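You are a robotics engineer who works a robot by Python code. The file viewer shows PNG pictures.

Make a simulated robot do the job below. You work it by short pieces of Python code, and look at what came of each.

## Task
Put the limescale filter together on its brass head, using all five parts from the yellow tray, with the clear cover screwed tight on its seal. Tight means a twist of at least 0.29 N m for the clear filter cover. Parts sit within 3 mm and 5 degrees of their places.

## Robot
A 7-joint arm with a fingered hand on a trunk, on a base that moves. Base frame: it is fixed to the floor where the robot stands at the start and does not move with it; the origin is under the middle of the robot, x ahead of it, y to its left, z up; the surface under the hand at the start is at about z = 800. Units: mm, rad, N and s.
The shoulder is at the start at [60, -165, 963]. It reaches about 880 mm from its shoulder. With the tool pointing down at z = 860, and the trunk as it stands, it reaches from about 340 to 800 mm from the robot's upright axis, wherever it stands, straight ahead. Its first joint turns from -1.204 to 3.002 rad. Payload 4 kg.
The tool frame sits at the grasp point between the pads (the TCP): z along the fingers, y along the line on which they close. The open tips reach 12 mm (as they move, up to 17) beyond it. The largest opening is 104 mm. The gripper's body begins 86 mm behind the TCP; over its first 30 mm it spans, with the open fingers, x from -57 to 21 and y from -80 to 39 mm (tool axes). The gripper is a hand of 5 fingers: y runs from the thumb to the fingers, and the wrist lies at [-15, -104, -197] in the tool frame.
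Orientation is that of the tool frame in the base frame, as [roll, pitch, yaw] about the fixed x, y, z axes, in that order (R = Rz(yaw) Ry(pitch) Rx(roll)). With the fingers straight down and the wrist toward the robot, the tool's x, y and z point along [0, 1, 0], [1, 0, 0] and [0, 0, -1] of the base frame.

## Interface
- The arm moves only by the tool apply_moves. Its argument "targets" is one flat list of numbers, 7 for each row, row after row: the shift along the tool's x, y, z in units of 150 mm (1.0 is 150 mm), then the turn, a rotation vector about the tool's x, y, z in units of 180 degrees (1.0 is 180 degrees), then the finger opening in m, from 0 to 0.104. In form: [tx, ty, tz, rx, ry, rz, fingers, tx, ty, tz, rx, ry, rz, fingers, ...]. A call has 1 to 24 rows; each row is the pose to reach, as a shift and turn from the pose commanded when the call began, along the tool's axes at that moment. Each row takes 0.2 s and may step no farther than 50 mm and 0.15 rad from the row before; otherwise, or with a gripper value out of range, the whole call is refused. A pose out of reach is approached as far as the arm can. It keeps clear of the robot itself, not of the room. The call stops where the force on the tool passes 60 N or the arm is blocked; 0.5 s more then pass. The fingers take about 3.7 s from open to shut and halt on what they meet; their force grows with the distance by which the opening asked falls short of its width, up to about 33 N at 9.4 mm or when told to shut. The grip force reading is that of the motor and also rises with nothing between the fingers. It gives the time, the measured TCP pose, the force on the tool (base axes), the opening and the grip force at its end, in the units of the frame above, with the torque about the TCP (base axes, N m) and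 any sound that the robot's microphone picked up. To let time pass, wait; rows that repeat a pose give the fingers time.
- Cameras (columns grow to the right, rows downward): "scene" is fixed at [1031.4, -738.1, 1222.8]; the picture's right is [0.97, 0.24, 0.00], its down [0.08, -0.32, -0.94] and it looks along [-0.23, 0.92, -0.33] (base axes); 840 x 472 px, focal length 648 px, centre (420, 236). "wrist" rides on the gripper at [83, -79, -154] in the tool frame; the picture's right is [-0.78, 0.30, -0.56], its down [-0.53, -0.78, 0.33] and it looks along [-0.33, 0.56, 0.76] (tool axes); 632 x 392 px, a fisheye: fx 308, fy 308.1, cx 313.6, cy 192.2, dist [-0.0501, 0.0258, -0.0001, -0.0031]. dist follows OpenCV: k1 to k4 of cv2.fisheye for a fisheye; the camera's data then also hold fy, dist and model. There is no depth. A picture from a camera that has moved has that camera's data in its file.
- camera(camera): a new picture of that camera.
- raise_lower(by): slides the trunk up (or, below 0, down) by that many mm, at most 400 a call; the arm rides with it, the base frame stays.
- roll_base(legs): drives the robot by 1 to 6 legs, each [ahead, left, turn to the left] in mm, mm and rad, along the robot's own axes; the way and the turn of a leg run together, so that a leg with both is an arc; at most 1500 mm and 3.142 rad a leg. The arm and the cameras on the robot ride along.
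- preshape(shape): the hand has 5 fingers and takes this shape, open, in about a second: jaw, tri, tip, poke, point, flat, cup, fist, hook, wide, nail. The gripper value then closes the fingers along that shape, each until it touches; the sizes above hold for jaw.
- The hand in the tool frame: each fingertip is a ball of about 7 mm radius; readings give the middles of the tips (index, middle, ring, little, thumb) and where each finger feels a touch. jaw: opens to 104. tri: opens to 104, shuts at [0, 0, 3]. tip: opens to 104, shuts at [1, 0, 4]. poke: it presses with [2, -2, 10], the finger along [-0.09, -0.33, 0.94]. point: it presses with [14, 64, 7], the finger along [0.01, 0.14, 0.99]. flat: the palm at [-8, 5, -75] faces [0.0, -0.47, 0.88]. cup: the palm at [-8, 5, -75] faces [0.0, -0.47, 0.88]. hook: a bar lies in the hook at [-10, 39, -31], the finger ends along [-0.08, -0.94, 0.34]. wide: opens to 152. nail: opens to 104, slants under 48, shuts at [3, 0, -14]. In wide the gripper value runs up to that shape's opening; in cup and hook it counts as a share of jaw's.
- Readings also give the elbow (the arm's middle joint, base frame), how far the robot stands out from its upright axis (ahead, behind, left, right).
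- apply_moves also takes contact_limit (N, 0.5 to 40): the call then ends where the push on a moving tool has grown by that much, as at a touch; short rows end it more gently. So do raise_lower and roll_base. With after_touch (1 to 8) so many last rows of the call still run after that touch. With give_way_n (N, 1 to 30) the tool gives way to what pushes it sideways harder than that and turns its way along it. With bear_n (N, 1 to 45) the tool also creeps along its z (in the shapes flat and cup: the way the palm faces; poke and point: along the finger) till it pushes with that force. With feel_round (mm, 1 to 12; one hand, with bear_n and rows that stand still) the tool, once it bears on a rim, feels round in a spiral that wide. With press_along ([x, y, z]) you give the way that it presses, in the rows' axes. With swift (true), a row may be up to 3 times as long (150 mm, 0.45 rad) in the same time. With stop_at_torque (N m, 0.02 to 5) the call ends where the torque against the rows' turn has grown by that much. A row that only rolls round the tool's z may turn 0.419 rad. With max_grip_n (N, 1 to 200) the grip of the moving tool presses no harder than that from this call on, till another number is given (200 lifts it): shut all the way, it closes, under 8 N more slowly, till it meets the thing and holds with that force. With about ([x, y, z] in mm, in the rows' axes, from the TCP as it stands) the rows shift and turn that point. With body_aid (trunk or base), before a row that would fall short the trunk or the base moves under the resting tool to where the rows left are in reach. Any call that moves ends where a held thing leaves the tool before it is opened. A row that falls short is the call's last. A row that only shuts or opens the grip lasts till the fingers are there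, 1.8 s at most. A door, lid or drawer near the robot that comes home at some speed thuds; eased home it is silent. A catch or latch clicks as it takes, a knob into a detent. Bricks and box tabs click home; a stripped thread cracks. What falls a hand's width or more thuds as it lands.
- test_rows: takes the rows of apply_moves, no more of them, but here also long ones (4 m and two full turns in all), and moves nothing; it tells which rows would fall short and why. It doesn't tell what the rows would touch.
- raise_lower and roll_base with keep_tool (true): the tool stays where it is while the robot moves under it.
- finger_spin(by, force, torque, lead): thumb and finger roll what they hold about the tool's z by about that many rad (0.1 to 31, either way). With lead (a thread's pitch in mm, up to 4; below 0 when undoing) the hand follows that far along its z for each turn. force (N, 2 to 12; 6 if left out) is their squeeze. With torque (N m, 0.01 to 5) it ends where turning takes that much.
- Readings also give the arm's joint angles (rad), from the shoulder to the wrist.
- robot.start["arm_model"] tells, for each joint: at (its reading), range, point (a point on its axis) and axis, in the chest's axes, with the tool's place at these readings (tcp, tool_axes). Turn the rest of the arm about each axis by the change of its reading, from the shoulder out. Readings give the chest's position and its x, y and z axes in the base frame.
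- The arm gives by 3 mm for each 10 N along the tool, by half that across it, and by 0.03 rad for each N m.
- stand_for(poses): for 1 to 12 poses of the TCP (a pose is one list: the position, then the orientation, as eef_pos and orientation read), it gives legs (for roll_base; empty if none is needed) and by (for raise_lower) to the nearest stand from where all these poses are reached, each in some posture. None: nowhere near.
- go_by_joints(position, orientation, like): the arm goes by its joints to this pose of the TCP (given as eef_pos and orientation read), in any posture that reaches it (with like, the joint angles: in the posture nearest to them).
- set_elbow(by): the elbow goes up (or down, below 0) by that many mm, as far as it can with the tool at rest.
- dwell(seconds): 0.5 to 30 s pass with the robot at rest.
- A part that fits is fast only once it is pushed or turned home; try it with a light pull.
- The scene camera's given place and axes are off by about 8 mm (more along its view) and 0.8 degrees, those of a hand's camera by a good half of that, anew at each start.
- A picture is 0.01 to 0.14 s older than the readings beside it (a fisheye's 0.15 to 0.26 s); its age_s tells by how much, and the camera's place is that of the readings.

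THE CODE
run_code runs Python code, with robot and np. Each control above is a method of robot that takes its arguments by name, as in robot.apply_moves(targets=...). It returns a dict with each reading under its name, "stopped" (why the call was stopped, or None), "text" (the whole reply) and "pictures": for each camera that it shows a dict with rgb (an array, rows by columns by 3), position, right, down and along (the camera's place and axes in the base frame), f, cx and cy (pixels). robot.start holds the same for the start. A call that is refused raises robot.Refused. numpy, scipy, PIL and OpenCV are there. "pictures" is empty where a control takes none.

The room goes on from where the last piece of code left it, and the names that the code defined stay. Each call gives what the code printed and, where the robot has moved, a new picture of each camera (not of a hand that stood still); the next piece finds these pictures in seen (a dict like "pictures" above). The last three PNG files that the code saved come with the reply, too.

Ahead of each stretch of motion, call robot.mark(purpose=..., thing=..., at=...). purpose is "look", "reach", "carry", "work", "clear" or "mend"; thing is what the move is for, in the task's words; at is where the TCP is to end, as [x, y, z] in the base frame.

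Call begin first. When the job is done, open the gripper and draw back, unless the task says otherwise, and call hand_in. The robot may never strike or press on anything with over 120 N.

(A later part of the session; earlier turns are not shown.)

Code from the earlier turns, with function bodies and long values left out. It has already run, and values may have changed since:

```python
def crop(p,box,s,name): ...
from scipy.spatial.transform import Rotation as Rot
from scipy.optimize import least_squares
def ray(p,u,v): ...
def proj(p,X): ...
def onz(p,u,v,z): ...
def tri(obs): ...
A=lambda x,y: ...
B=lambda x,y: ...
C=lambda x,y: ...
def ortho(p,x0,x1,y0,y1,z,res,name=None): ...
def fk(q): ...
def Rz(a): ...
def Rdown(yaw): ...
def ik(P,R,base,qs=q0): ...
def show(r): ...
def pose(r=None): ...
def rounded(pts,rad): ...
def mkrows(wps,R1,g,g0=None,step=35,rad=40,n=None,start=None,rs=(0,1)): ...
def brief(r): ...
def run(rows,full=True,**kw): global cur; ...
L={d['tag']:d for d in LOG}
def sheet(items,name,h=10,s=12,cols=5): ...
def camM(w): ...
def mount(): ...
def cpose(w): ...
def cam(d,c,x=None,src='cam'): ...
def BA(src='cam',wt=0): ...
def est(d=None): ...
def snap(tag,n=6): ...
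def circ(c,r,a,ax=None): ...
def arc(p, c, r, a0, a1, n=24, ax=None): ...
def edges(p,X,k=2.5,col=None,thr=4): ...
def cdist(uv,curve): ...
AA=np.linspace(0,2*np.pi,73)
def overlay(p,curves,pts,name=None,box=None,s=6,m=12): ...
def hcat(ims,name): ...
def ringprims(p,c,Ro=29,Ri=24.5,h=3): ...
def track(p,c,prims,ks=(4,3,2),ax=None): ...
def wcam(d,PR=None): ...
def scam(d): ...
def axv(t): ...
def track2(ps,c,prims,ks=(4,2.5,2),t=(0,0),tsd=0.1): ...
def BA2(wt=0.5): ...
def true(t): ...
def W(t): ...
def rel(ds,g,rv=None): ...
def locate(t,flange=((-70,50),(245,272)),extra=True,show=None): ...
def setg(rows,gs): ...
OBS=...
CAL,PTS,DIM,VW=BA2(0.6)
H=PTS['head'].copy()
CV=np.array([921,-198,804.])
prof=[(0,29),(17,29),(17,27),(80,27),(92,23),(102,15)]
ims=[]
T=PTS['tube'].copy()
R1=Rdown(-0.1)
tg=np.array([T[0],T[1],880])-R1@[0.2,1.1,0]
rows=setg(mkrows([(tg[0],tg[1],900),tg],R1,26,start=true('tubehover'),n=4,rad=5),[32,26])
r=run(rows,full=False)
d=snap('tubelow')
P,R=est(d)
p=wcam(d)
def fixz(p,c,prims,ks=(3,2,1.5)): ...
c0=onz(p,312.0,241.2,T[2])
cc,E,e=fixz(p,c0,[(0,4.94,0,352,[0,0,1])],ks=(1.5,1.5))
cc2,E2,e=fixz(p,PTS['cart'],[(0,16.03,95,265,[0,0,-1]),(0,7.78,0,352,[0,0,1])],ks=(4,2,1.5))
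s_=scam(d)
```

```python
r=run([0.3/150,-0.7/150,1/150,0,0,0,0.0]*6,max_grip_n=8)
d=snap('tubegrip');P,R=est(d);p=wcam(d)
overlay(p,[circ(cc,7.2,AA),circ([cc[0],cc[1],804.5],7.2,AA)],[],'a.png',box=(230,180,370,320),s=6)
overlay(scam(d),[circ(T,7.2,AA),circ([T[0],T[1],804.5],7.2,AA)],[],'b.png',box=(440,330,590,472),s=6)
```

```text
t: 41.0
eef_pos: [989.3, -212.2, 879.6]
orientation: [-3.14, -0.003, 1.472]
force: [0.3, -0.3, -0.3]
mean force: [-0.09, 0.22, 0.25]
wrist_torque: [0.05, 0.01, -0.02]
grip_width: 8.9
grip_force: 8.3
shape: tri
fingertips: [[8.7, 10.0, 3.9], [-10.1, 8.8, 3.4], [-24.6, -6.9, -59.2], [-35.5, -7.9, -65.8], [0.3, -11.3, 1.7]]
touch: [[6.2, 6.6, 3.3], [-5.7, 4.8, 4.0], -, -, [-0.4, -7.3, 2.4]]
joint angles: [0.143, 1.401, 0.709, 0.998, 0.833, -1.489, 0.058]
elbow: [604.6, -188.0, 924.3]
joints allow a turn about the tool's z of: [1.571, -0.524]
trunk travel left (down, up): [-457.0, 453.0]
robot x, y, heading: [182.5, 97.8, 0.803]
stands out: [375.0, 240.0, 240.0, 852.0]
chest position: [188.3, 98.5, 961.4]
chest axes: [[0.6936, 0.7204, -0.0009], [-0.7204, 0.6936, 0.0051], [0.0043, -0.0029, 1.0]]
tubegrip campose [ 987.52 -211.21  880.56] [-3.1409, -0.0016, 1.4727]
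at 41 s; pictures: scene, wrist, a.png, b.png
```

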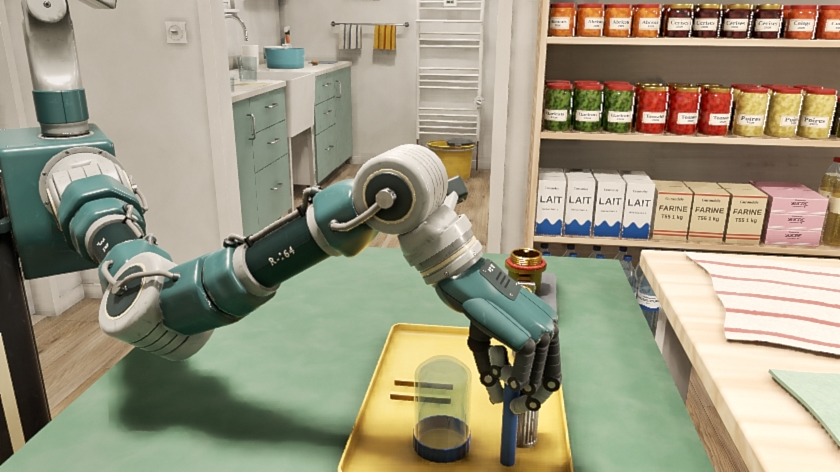

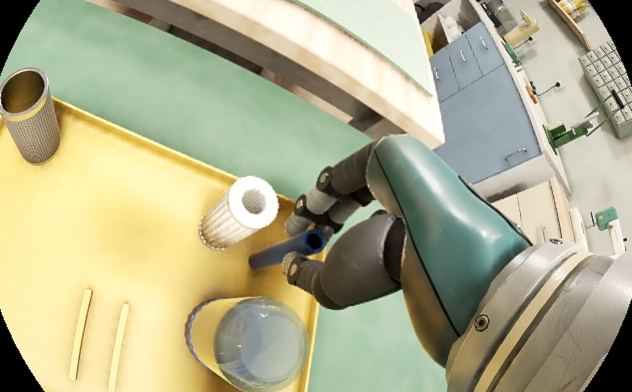

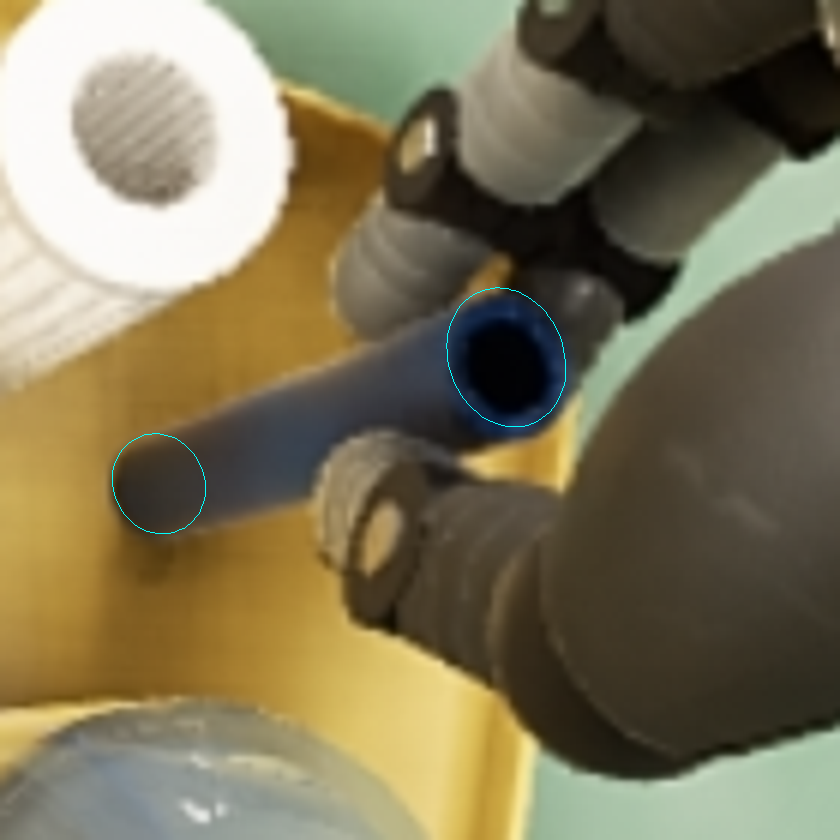

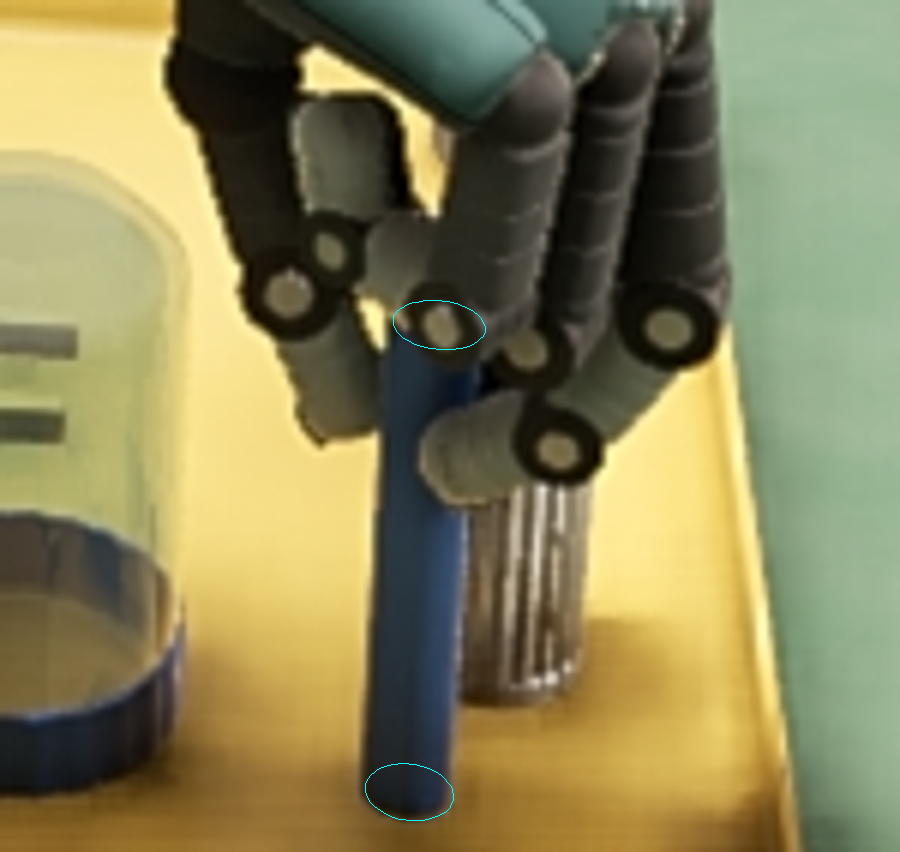

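```python
robot.mark(purpose='carry',thing='blue tube',at=[968,192.5,939])
R1=Rdown(0.4)
rows=mkrows([(P[0],P[1],1005),(H[0],H[1],1000),(H[0],H[1],968)],R1,0,start=(P,R),n=22,rad=35,rs=(0.2,0.92))
r=run(rows);d=snap('tubeover')
P,R=locate('tubeover',flange=((-80,50),),show='c.png')
crop(d['w'],(200,190,360,320),6,'a.png')
crop(d['s'],(480,165,580,290),8,'b.png')
```

```text
t: 46.0
eef_pos: [967.8, 193.8, 965.7]
orientation: [3.139, 0.0, 1.966]
force: [0.9, -0.1, 0.4]
wrist_torque: [-0.03, -0.01, 0.01]
grip_width: 8.5
grip_force: 7.5
shape: tri
fingertips: [[9.1, 9.1, 3.3], [-9.6, 8.0, 4.5], [-25.2, -3.9, -66.6], [-36.8, -4.7, -70.5], [-0.8, -13.3, 2.0]]
touch: [[6.0, 5.6, 3.6], [-5.3, 4.7, 3.3], -, -, [0.1, -7.3, 1.5]]
joint angles: [-0.648, 2.157, 0.688, 1.145, 1.749, -1.112, 0.429]
elbow: [635.4, -67.6, 1112.6]
joints allow a turn about the tool's z of: [1.396, -1.047]
trunk travel left (down, up): [-457.0, 453.0]
robot x, y, heading: [182.5, 97.8, 0.803]
stands out: [657.0, 240.0, 240.0, 566.0]
chest position: [189.2, 99.6, 962.1]
chest axes: [[0.6936, 0.7203, -0.0023], [-0.7203, 0.6936, 0.0039], [0.0044, -0.0011, 1.0]]
tubeover campose [968.13 194.44 964.75] [3.1387, -0.0015, 1.9638]
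locate tubeover [-0.57  0.27  0.36 -0.76 -1.03  4.58] 0.29590437083459
at 46 s; pictures: scene, wrist, c.png, a.png, b.png
```

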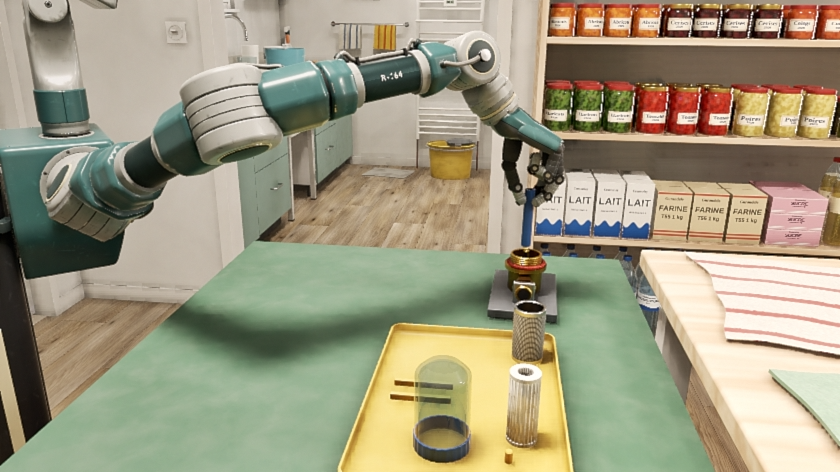

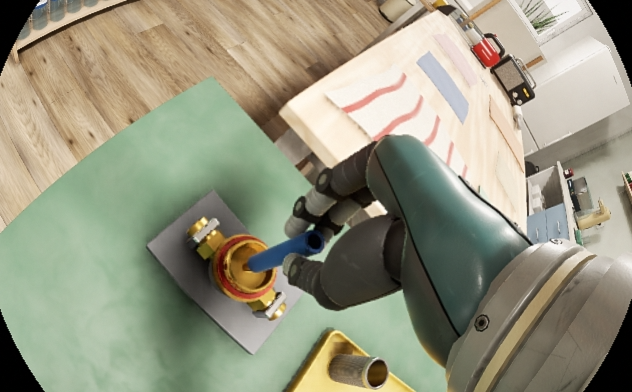

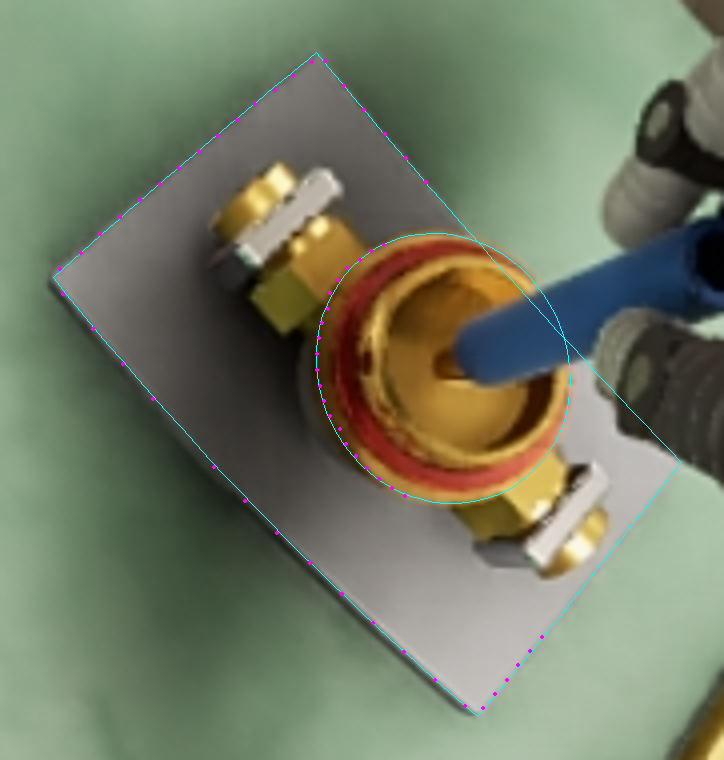

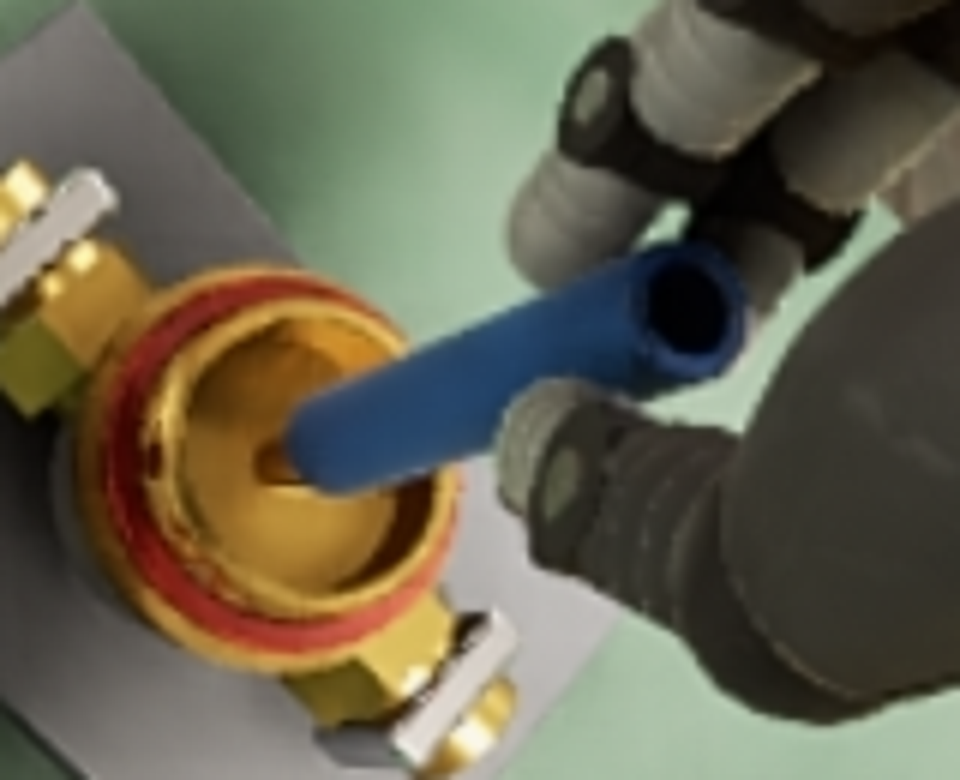

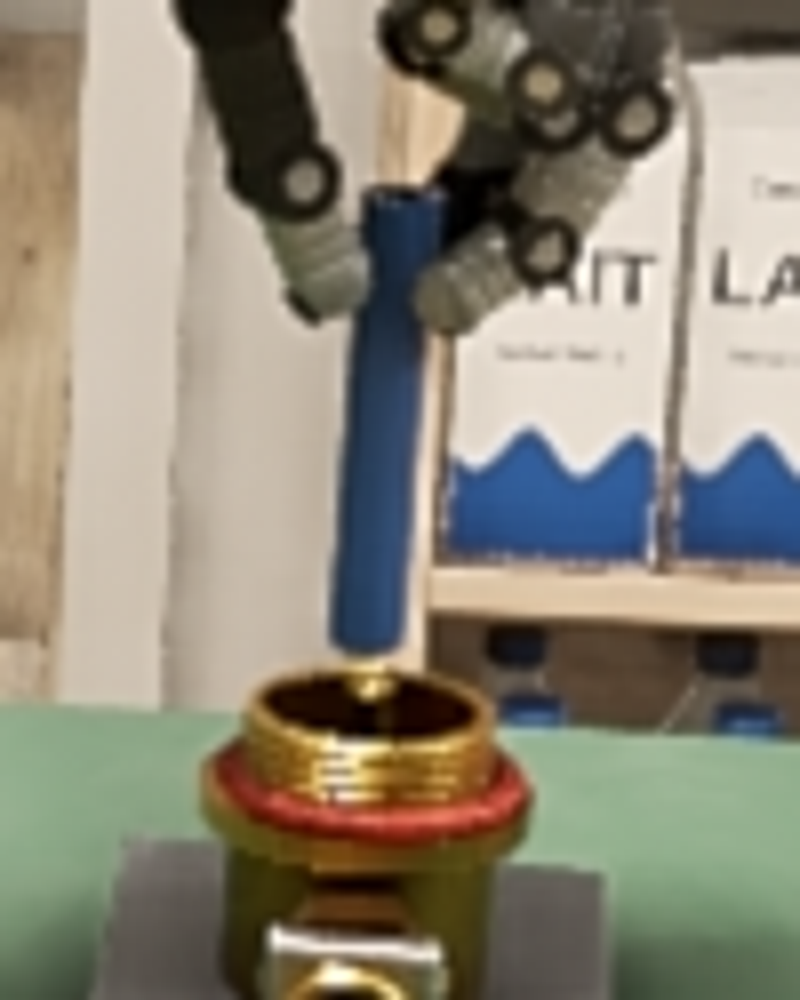

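```python
def sil(p,c,ax,r,z0,z1,side,n):
    v=p['position']-c;v=v-ax*(v@ax);D=np.linalg.norm(v);e1=v/D;e2=np.cross(ax,e1);a=np.arccos(r/D)*side
    o=r*(np.cos(a)*e1+np.sin(a)*e2);zs=np.linspace(z0,z1,n) if side>0 else np.linspace(z1,z0,n)
    return c+o+zs[:,None]*ax
def geom(p,x,pr,full):
    c=x[:3];ax=axv(x[3:])
    if pr[0]=='c':
        _,dz,r_,a0,a1,col=pr
        return circ(c+ax*dz,r_,AA,ax) if full else arc(p,c+ax*dz,r_,a0,a1,max(5,int((a1-a0)/9)),ax)
    _,side,r_,z0,z1,col=pr
    return sil(p,c,ax,r_,z0-10,z1+10,side,12) if full else sil(p,c,ax,r_,z0,z1,side,max(4,int((z1-z0)/3)))
def fitcyl(ps,prims,x0,ks=(3,2,1.5),name=None,ss=(6,9),zsd=3):
    x=np.array(x0,float);xi=x.copy()
    for k in ks:
        E=[[edges(p,geom(p,x,pr,False),k,pr[-1],thr=2) for pr in prs] for p,prs in zip(ps,prims)]
        f=lambda x:np.concatenate([cdist(e,proj(p,geom(p,x,pr,True))) for p,Ep,prs in zip(ps,E,prims) for e,pr in zip(Ep,prs) if len(e)]+[(x-xi)/[20,20,zsd,.3,.3]*.4])
        s=least_squares(f,x,loss='cauchy',f_scale=.5,x_scale=[1,1,1,.02,.02]);x=s.x
    print('fit',x[:3],'tilt mrad',x[3:]*1000,'med',round(np.median(abs(s.fun)),2),'off',x[:3]-H)
    print('  bias',[[round(float(np.median(cdist(e,proj(p,geom(p,x,pr,True))))),2) if len(e) else None for e,pr in zip(Ep,prs)] for p,Ep,prs in zip(ps,E,prims)])
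    if name: hcat([overlay(p,[geom(p,x,pr,False) for pr in prs]+[circ(H,20.6,AA)],Ep,s=s_,m=10) for p,Ep,prs,s_ in zip(ps,E,prims,ss)],name)
    return x
# local check of the head in the wrist picture
p=W('tubeover');cc,E,e=fixz(p,H,[(0,20.6,-150,140,[.5,1,0])],ks=(2,1.5));print('head seen',cc-H,e)
bl=[1,0.3,-0.5]
TW=[('c',0,7.2,-85,85,bl),('l',1,7.2,2,40,bl),('l',-1,7.2,2,62,bl),('c',88,4.94,0,351,[0,0,1])]
TS=[('c',0,7.2,-60,60,bl),('l',1,7.2,2,58,bl),('l',-1,7.2,2,58,bl)]
x=fitcyl([p,scam(d)],[TW,TS],np.r_[P+R@[0,1,75.5],0,0],name='a.png');print(P,R.T@(x[:3]-P))
```

```text
head seen [-0.13 -0.08  0.  ] 0.27439854158698235
fit [966.22 193.92 890.46] tilt mrad [16.25  8.86] med 0.18 off [-1.91  1.38 12.07]
  bias [[-0.13, -0.17, -0.18, 0.1], [0.17, 0.0, 0.19]]
[967.4  194.39 965.58] [ 0.05 -1.53 75.12]
at 46 s; pictures: a.png
```

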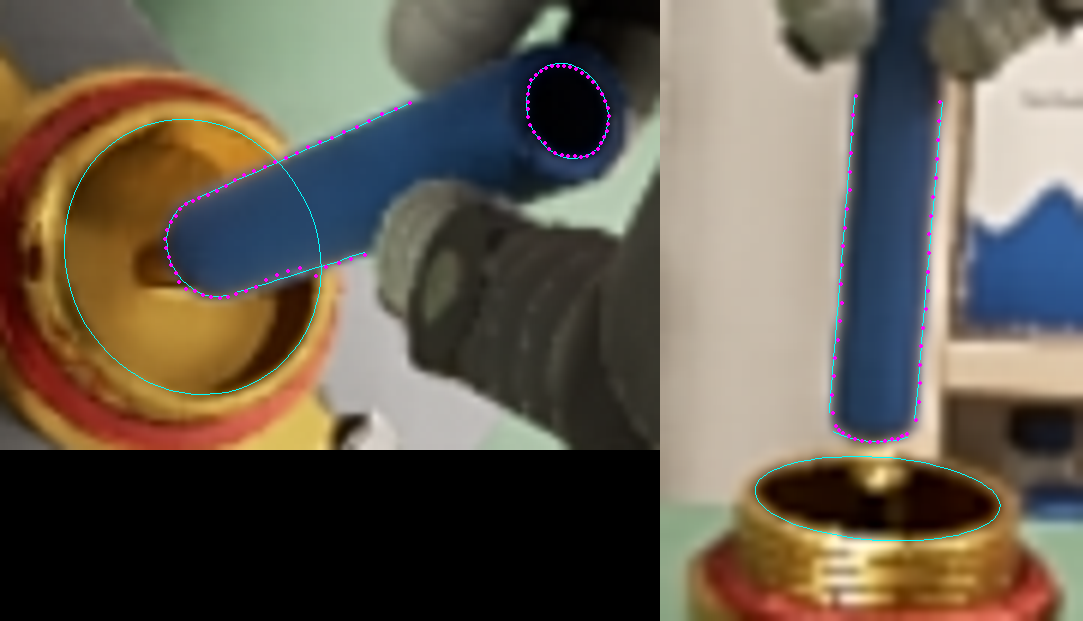

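```python
def align(x,P,tgt=None):
    tgt=H if tgt is None else tgt
    rv=np.cross(axv(x[3:]),[0,0,1.]);b=x[:3]
    Pn=np.array([tgt[0],tgt[1],b[2]])+Rot.from_rotvec(rv).apply(P-b);return Pn-P,rv
dv,rv=align(x,P);print(dv,rv)
zs=[1,3,5,7,9,12,15,18,21,24,26,28,30,31]
r=run(rel([dv-[0,0,z] for z in zs],0,[rv]*len(zs)),contact_limit=4)
d=snap('tubein');P,R=locate('tubein',flange=((-80,50),))
TW2=[('c',0,7.2,-85,85,bl),('l',1,7.2,2,40,bl),('l',-1,7.2,2,62,bl),('c',88,4.94,0,351,[0,0,1])]
TS2=[('l',1,7.2,28,58,bl),('l',-1,7.2,28,58,bl)]
x=fitcyl([W('tubein'),scam(d)],[TW2,TS2],np.r_[P+R@[0,-1.5,75.1],0,0],name='a.png');print(P,R.T@(x[:3]-P))
```

```text
[ 0.69 -2.04  0.01] [ 0.01 -0.02  0.  ]
t: 49.3
eef_pos: [968.7, 191.6, 936.9]
orientation: [3.122, 0.001, 1.965]
force: [0.1, -0.4, 4.3]
wrist_torque: [0.0, 0.04, -0.02]
grip_width: 9.3
grip_force: 7.8
shape: tri
fingertips: [[7.6, 8.8, 3.6], [-8.9, 8.7, 3.2], [-25.2, -3.9, -66.6], [-36.8, -4.7, -70.5], [-0.8, -13.3, 2.0]]
touch: [[4.4, 4.8, 3.0], [-5.6, 5.3, 3.3], -, -, [-0.2, -8.1, 4.4]]
joint angles: [-0.656, 2.115, 0.66, 1.216, 1.698, -1.045, 0.478]
elbow: [638.5, -74.5, 1102.3]
joints allow a turn about the tool's z of: [1.571, -1.047]
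trunk travel left (down, up): [-457.0, 453.0]
robot x, y, heading: [182.5, 97.8, 0.803]
stands out: [656.0, 240.0, 240.0, 567.0]
chest position: [188.7, 99.5, 962.1]
chest axes: [[0.6936, 0.7204, -0.0018], [-0.7203, 0.6936, 0.0037], [0.0039, -0.0012, 1.0]]
tubein campose [970.17 192.82 935.39] [3.1223, 0.0002, 1.9643]
locate tubein [0.22 0.36 0.74 0.3  0.87 3.75] 0.34441995343911536
fit [968.32 192.75 864.1 ] tilt mrad [ 5.21 -2.51] med 0.2 off [  0.18   0.21 -14.29]
  bias [[-0.01, 0.25, -0.1, -0.01], [0.2, 0.2]]
[969.65 192.57 936.89] [ 0.68 -2.53 72.75]
at 49 s; pictures: scene, wrist, a.png
```

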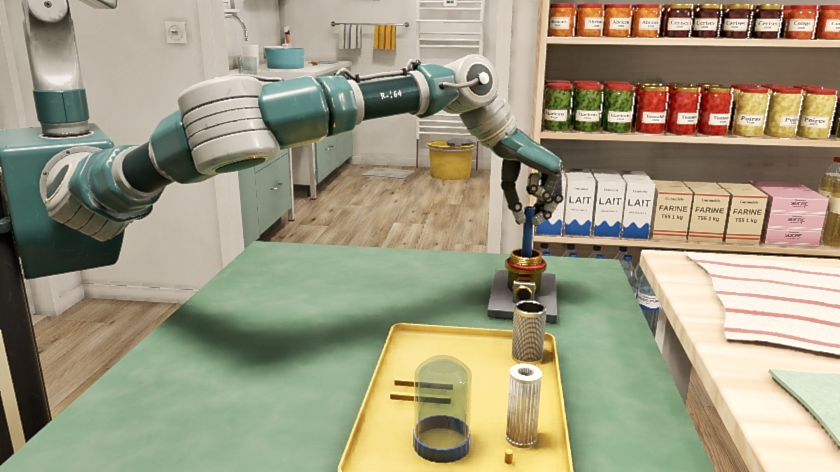

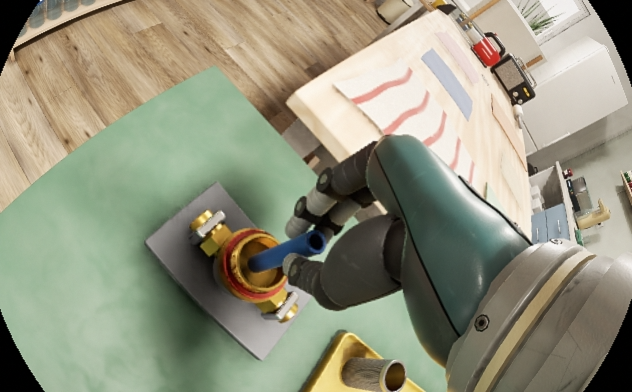

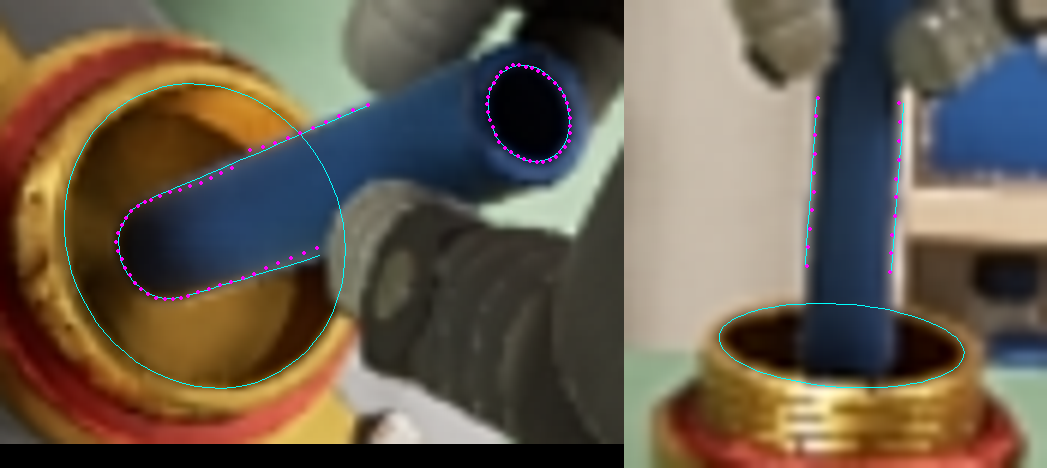

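```python
robot.mark(purpose='clear',thing='blue tube',at=[969,192,985])
r=run(rel([(0,0,0.7)]*2,30),full=False)
Cc=PTS['cart'].copy();R1=Rdown(-0.2);tg=np.array([Cc[0],Cc[1],873])
robot.mark(purpose='reach',thing='white filter cartridge',at=[float(v) for v in tg])
P,R=est(d)
rows=mkrows([(P[0],P[1],1000),(tg[0],tg[1]+8,940),(tg[0],tg[1],903)],R1,48,start=(P,R),n=18,rad=25,rs=(0.1,0.9))
r=run(rows,full=False);print(r['elbow']);d=snap('carthover');P,R=est(d);p=wcam(d)
cc,E,e=fixz(p,Cc,[(0,16.03,95,265,[0,0,-1]),(0,7.78,0,352,[0,0,1])],ks=(5,2,1.5));print(cc,cc-Cc,e,'tool',R.T@(cc-P))
overlay(p,[circ(cc,16,AA),circ([cc[0],cc[1],804.5],16,AA)],E,'a.png',box=(220,180,370,330),s=6)
overlay(scam(d),[circ([H[0],H[1],951.3],7.2,AA),circ([H[0],H[1],865.2],29.3,AA)],[],'b.png',box=(490,190,570,290),s=9)
```

```text
t 51.0 stopped: None | pos [970.2, 191.8, 935.6] ori [3.124, 0.004, 1.964] F [0.2, 0.0, -0.9] T [0.01, -0.01, -0.03] grip 31.0 0.0
t 55.1 stopped: None | pos [1001.7, -169.3, 905.5] ori [3.141, -0.001, 1.375] F [0.2, 0.4, -0.3] T [-0.01, -0.03, 0.0] grip 46.5 0.0
[601.0, -194.3, 971.9]
carthover campose [1002.49 -169.11  905.32] [3.1391, 0.001, 1.3735]
[ 998.96 -169.48  884.12] [-0.51 -0.52  0.  ] 0.4703328710357482 tool [-0.89 -3.05 21.28]
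at 55 s; pictures: scene, wrist, a.png, b.png
```

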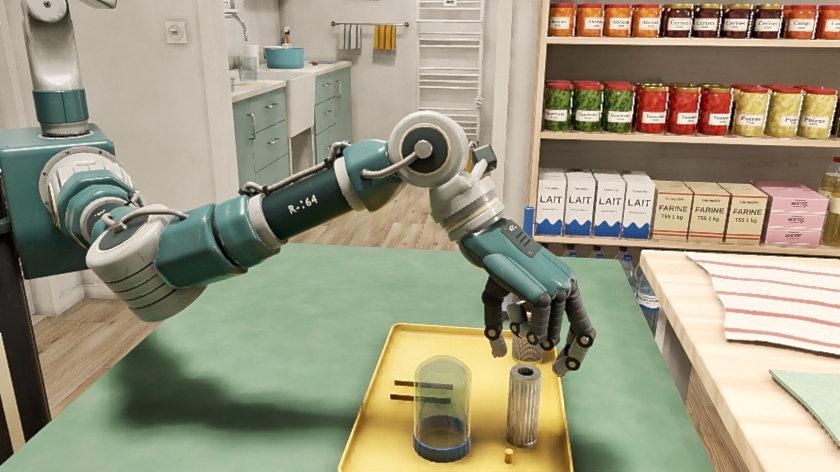

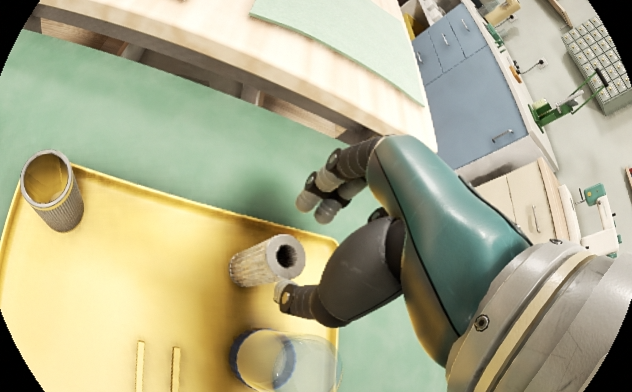

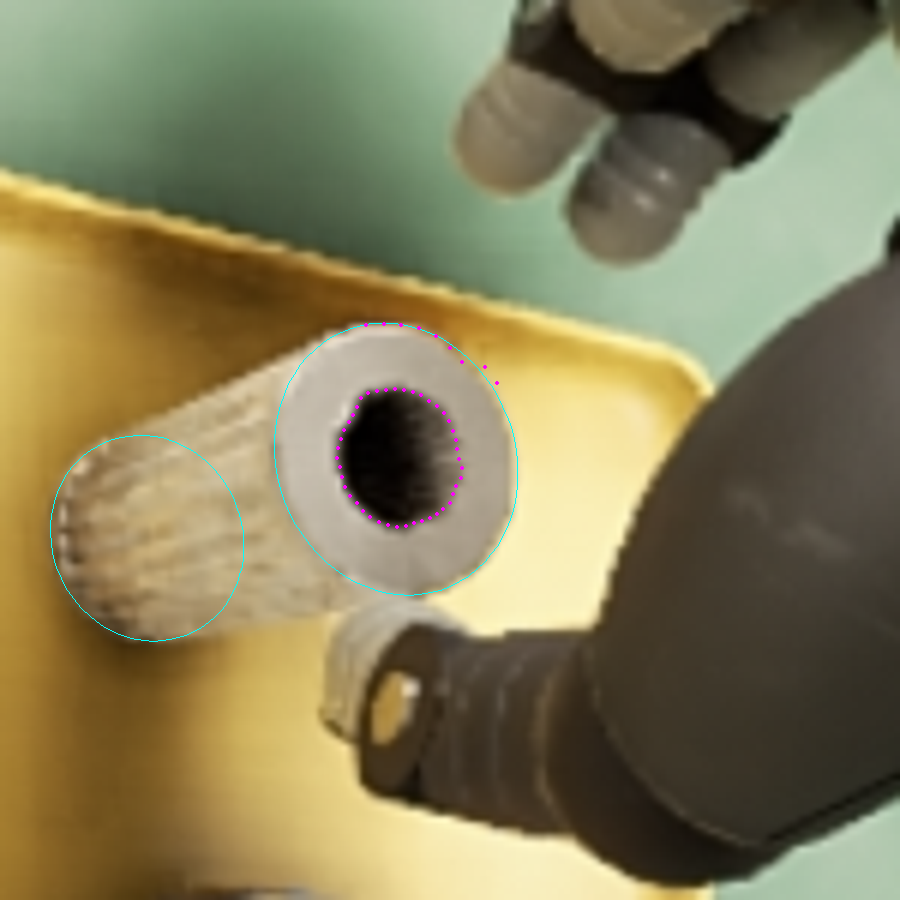

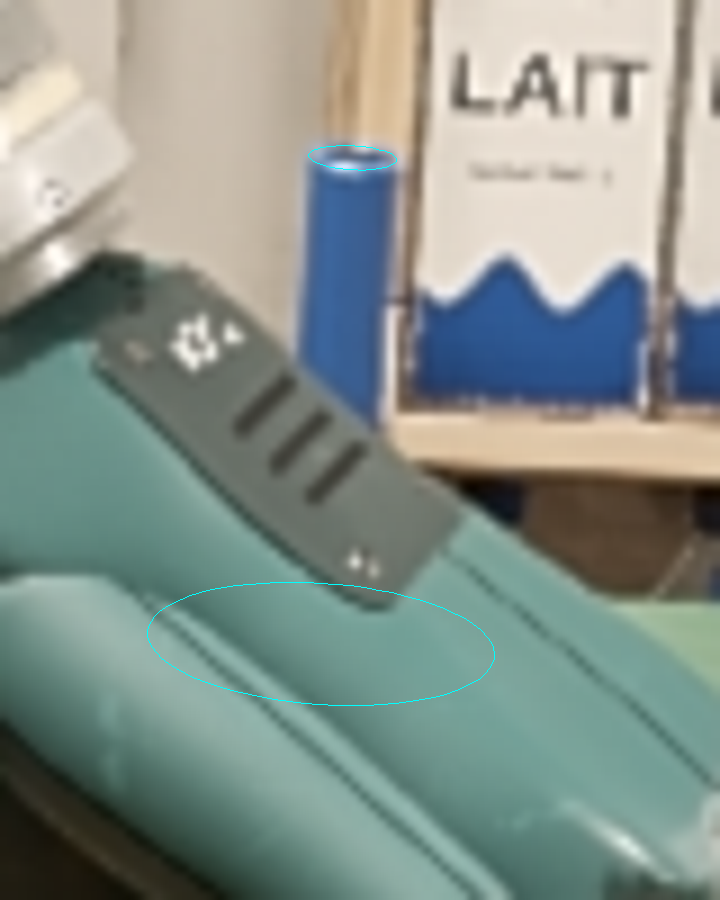

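```python
tg=np.array([cc[0],cc[1],873])-R1@[0,0.3,0]
rows=mkrows([(tg[0],tg[1],896),tg],R1,46,start=(P,R),n=4,rad=5)
rows+=(rows[-7:-1]+[0.046])+(rows[-7:-1]+[0.015])*4
r=run(rows,max_grip_n=10)
d=snap('cartgrip');P,R=est(d);p=wcam(d)
overlay(p,[circ(cc,16,AA),circ([cc[0],cc[1],804.5],16,AA)],[],'a.png',box=(220,180,370,330),s=6)
overlay(scam(d),[circ(Cc,16,AA),circ([Cc[0],Cc[1],804.5],16,AA)],[],'b.png',box=(450,320,600,472),s=6)
```

```text
t: 58.1
eef_pos: [997.5, -169.7, 871.9]
orientation: [3.141, 0.0, 1.375]
force: [-0.6, 0.4, 0.6]
mean force: [-0.01, 0.01, 0.18]
wrist_torque: [0.03, -0.01, -0.02]
grip_width: 24.7
grip_force: 9.1
shape: tri
fingertips: [[9.5, 19.0, 3.7], [-9.3, 19.0, 4.3], [-24.1, -5.9, -63.8], [-36.1, -6.0, -69.5], [0.6, -21.3, 2.8]]
touch: [[6.8, 13.9, 4.0], [-5.7, 14.1, 3.6], -, -, [-0.4, -15.5, 2.5]]
joint angles: [0.024, 1.449, 0.6, 1.089, 0.904, -1.435, 0.333]
elbow: [599.4, -191.4, 931.8]
joints allow a turn about the tool's z of: [1.396, -0.698]
trunk travel left (down, up): [-457.0, 453.0]
robot x, y, heading: [182.5, 97.8, 0.803]
stands out: [412.0, 240.0, 240.0, 831.0]
chest position: [188.7, 97.6, 963.9]
chest axes: [[0.6936, 0.7204, -0.0011], [-0.7204, 0.6936, 0.0051], [0.0044, -0.0028, 1.0]]
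cartgrip campose [ 997.29 -169.63  872.98] [3.1399, 0.0012, 1.3717]
at 58 s; pictures: scene, wrist, a.png, b.png
```

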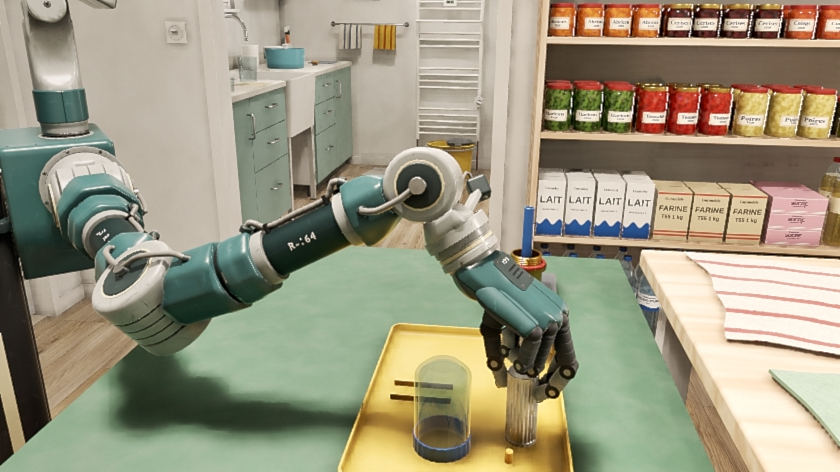

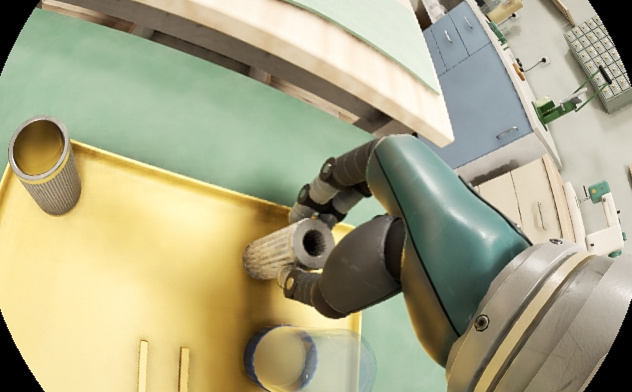

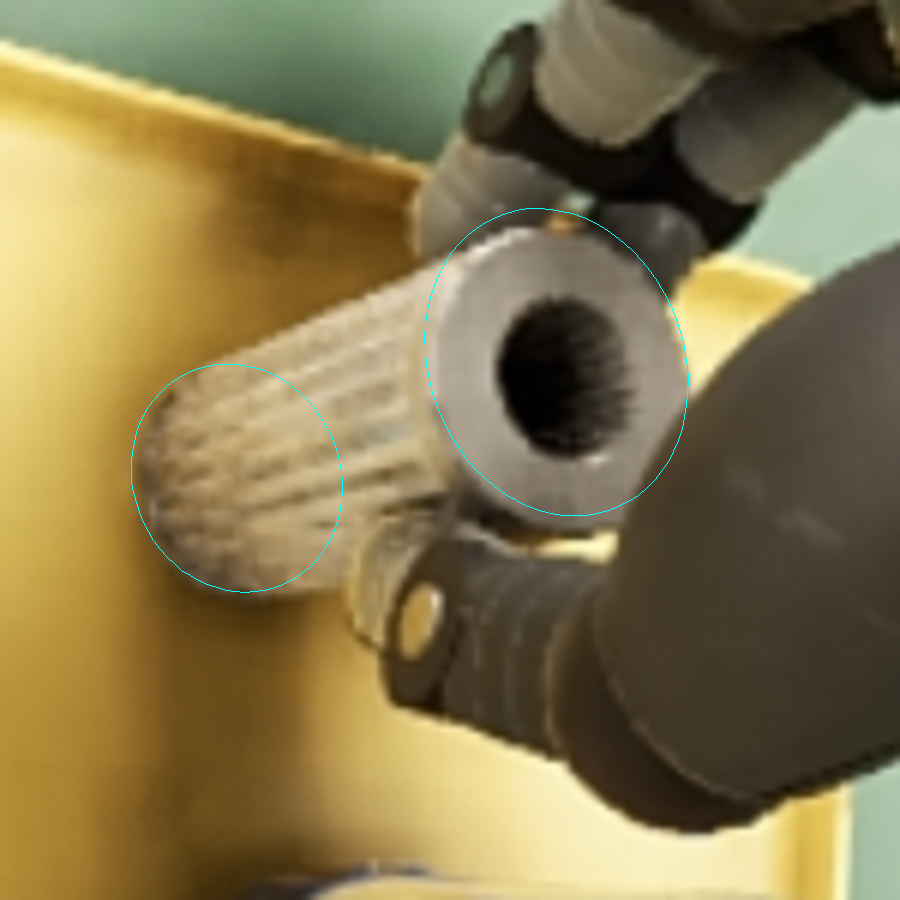

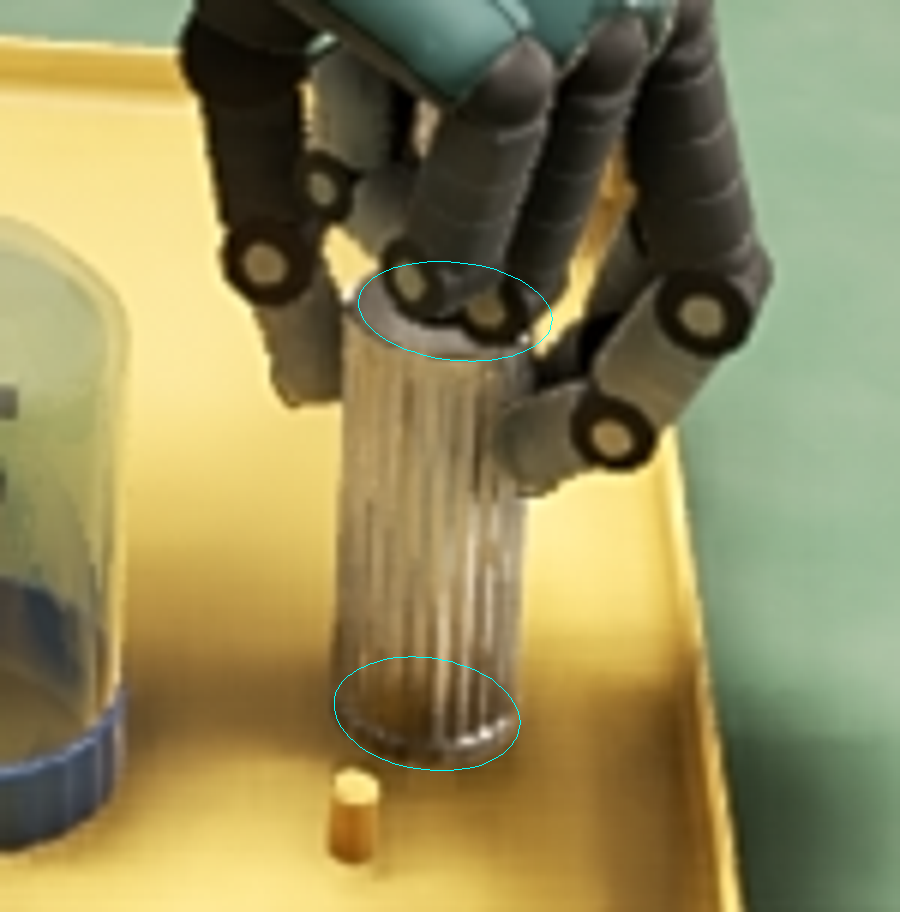

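```python
robot.mark(purpose='carry',thing='white filter cartridge',at=[968,192.5,931])
R1=Rdown(0.4)
rows=mkrows([(P[0],P[1],990),(H[0],H[1]-5,1055),(H[0],H[1],1029)],R1,15,start=(P,R),n=22,rad=35,rs=(0.2,0.92))
print(robot.test_rows(targets=rows)['text'])
r=run(rows);d=snap('cartover')
P,R=locate('cartover',flange=((-80,50),))
crop(d['w'],(190,190,350,320),6,'b.png')
crop(d['s'],(485,130,585,280),7,'c.png')
CW=[('c',0,16,-85,85,None),('l',1,16,2,50,None),('l',-1,16,2,50,None),('c',79.7,7.78,-120,120,[0,0,1])]
CS=[('c',0,16,-60,60,None),('l',1,16,2,52,None),('l',-1,16,2,52,None)]
x=fitcyl([W('cartover'),scam(d)],[CW,CS],np.r_[P+R@[0,1,68],-0.02,0],name='a.png',ks=(4,3,2,1.5));print(P,R.T@(x[:3]-P))
```

```text
every row is in reach
fingertips at the last pose, as now bent (base frame): [[982.0, 208.0, 1024.0], [990.0, 192.0, 1024.0], [973.0, 168.0, 1092.0], [977.0, 157.0, 1098.0], [950.0, 185.0, 1025.0]]
t: 63.6
eef_pos: [970.3, 192.6, 1029.4]
orientation: [-3.137, 0.001, 1.967]
force: [-0.2, -0.1, -0.5]
wrist_torque: [0.0, 0.03, -0.01]
grip_width: 23.8
grip_force: 9.8
shape: tri
fingertips: [[8.6, 18.0, 3.5], [-8.9, 18.6, 3.7], [-25.5, -4.2, -66.1], [-37.7, -5.7, -70.7], [0.6, -21.3, 2.8]]
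touch: [[7.0, 13.7, 3.9], [-6.0, 14.1, 3.7], -, -, [0.2, -15.6, 2.9]]
joint angles: [-0.642, 2.251, 0.74, 0.958, 1.834, -1.229, 0.309]
elbow: [629.3, -42.6, 1132.6]
joints allow a turn about the tool's z of: [1.222, -0.698]
trunk travel left (down, up): [-457.0, 453.0]
robot x, y, heading: [182.5, 97.8, 0.803]
stands out: [664.0, 240.0, 240.0, 569.0]
chest position: [188.0, 99.5, 962.5]
chest axes: [[0.6936, 0.7204, -0.0024], [-0.7204, 0.6936, 0.0039], [0.0045, -0.001, 1.0]]
cartover campose [ 971.29  192.43 1027.81] [-3.1377, -0.0004, 1.967]
locate cartover [-1.79  1.26 -0.02  0.15 -0.04  0.86] 0.17463148089836084
fit [968.63 193.66 960.4 ] tilt mrad [ 4.84 -5.33] med 0.25 off [ 0.49  1.12 82.01]
  bias [[0.06, -0.04, 0.05, -0.04], [0.25, 0.06, 0.14]]
[ 969.01  193.77 1028.59] [ 0.06 -0.11 68.19]
at 64 s; pictures: scene, wrist, b.png, c.png, a.png
```

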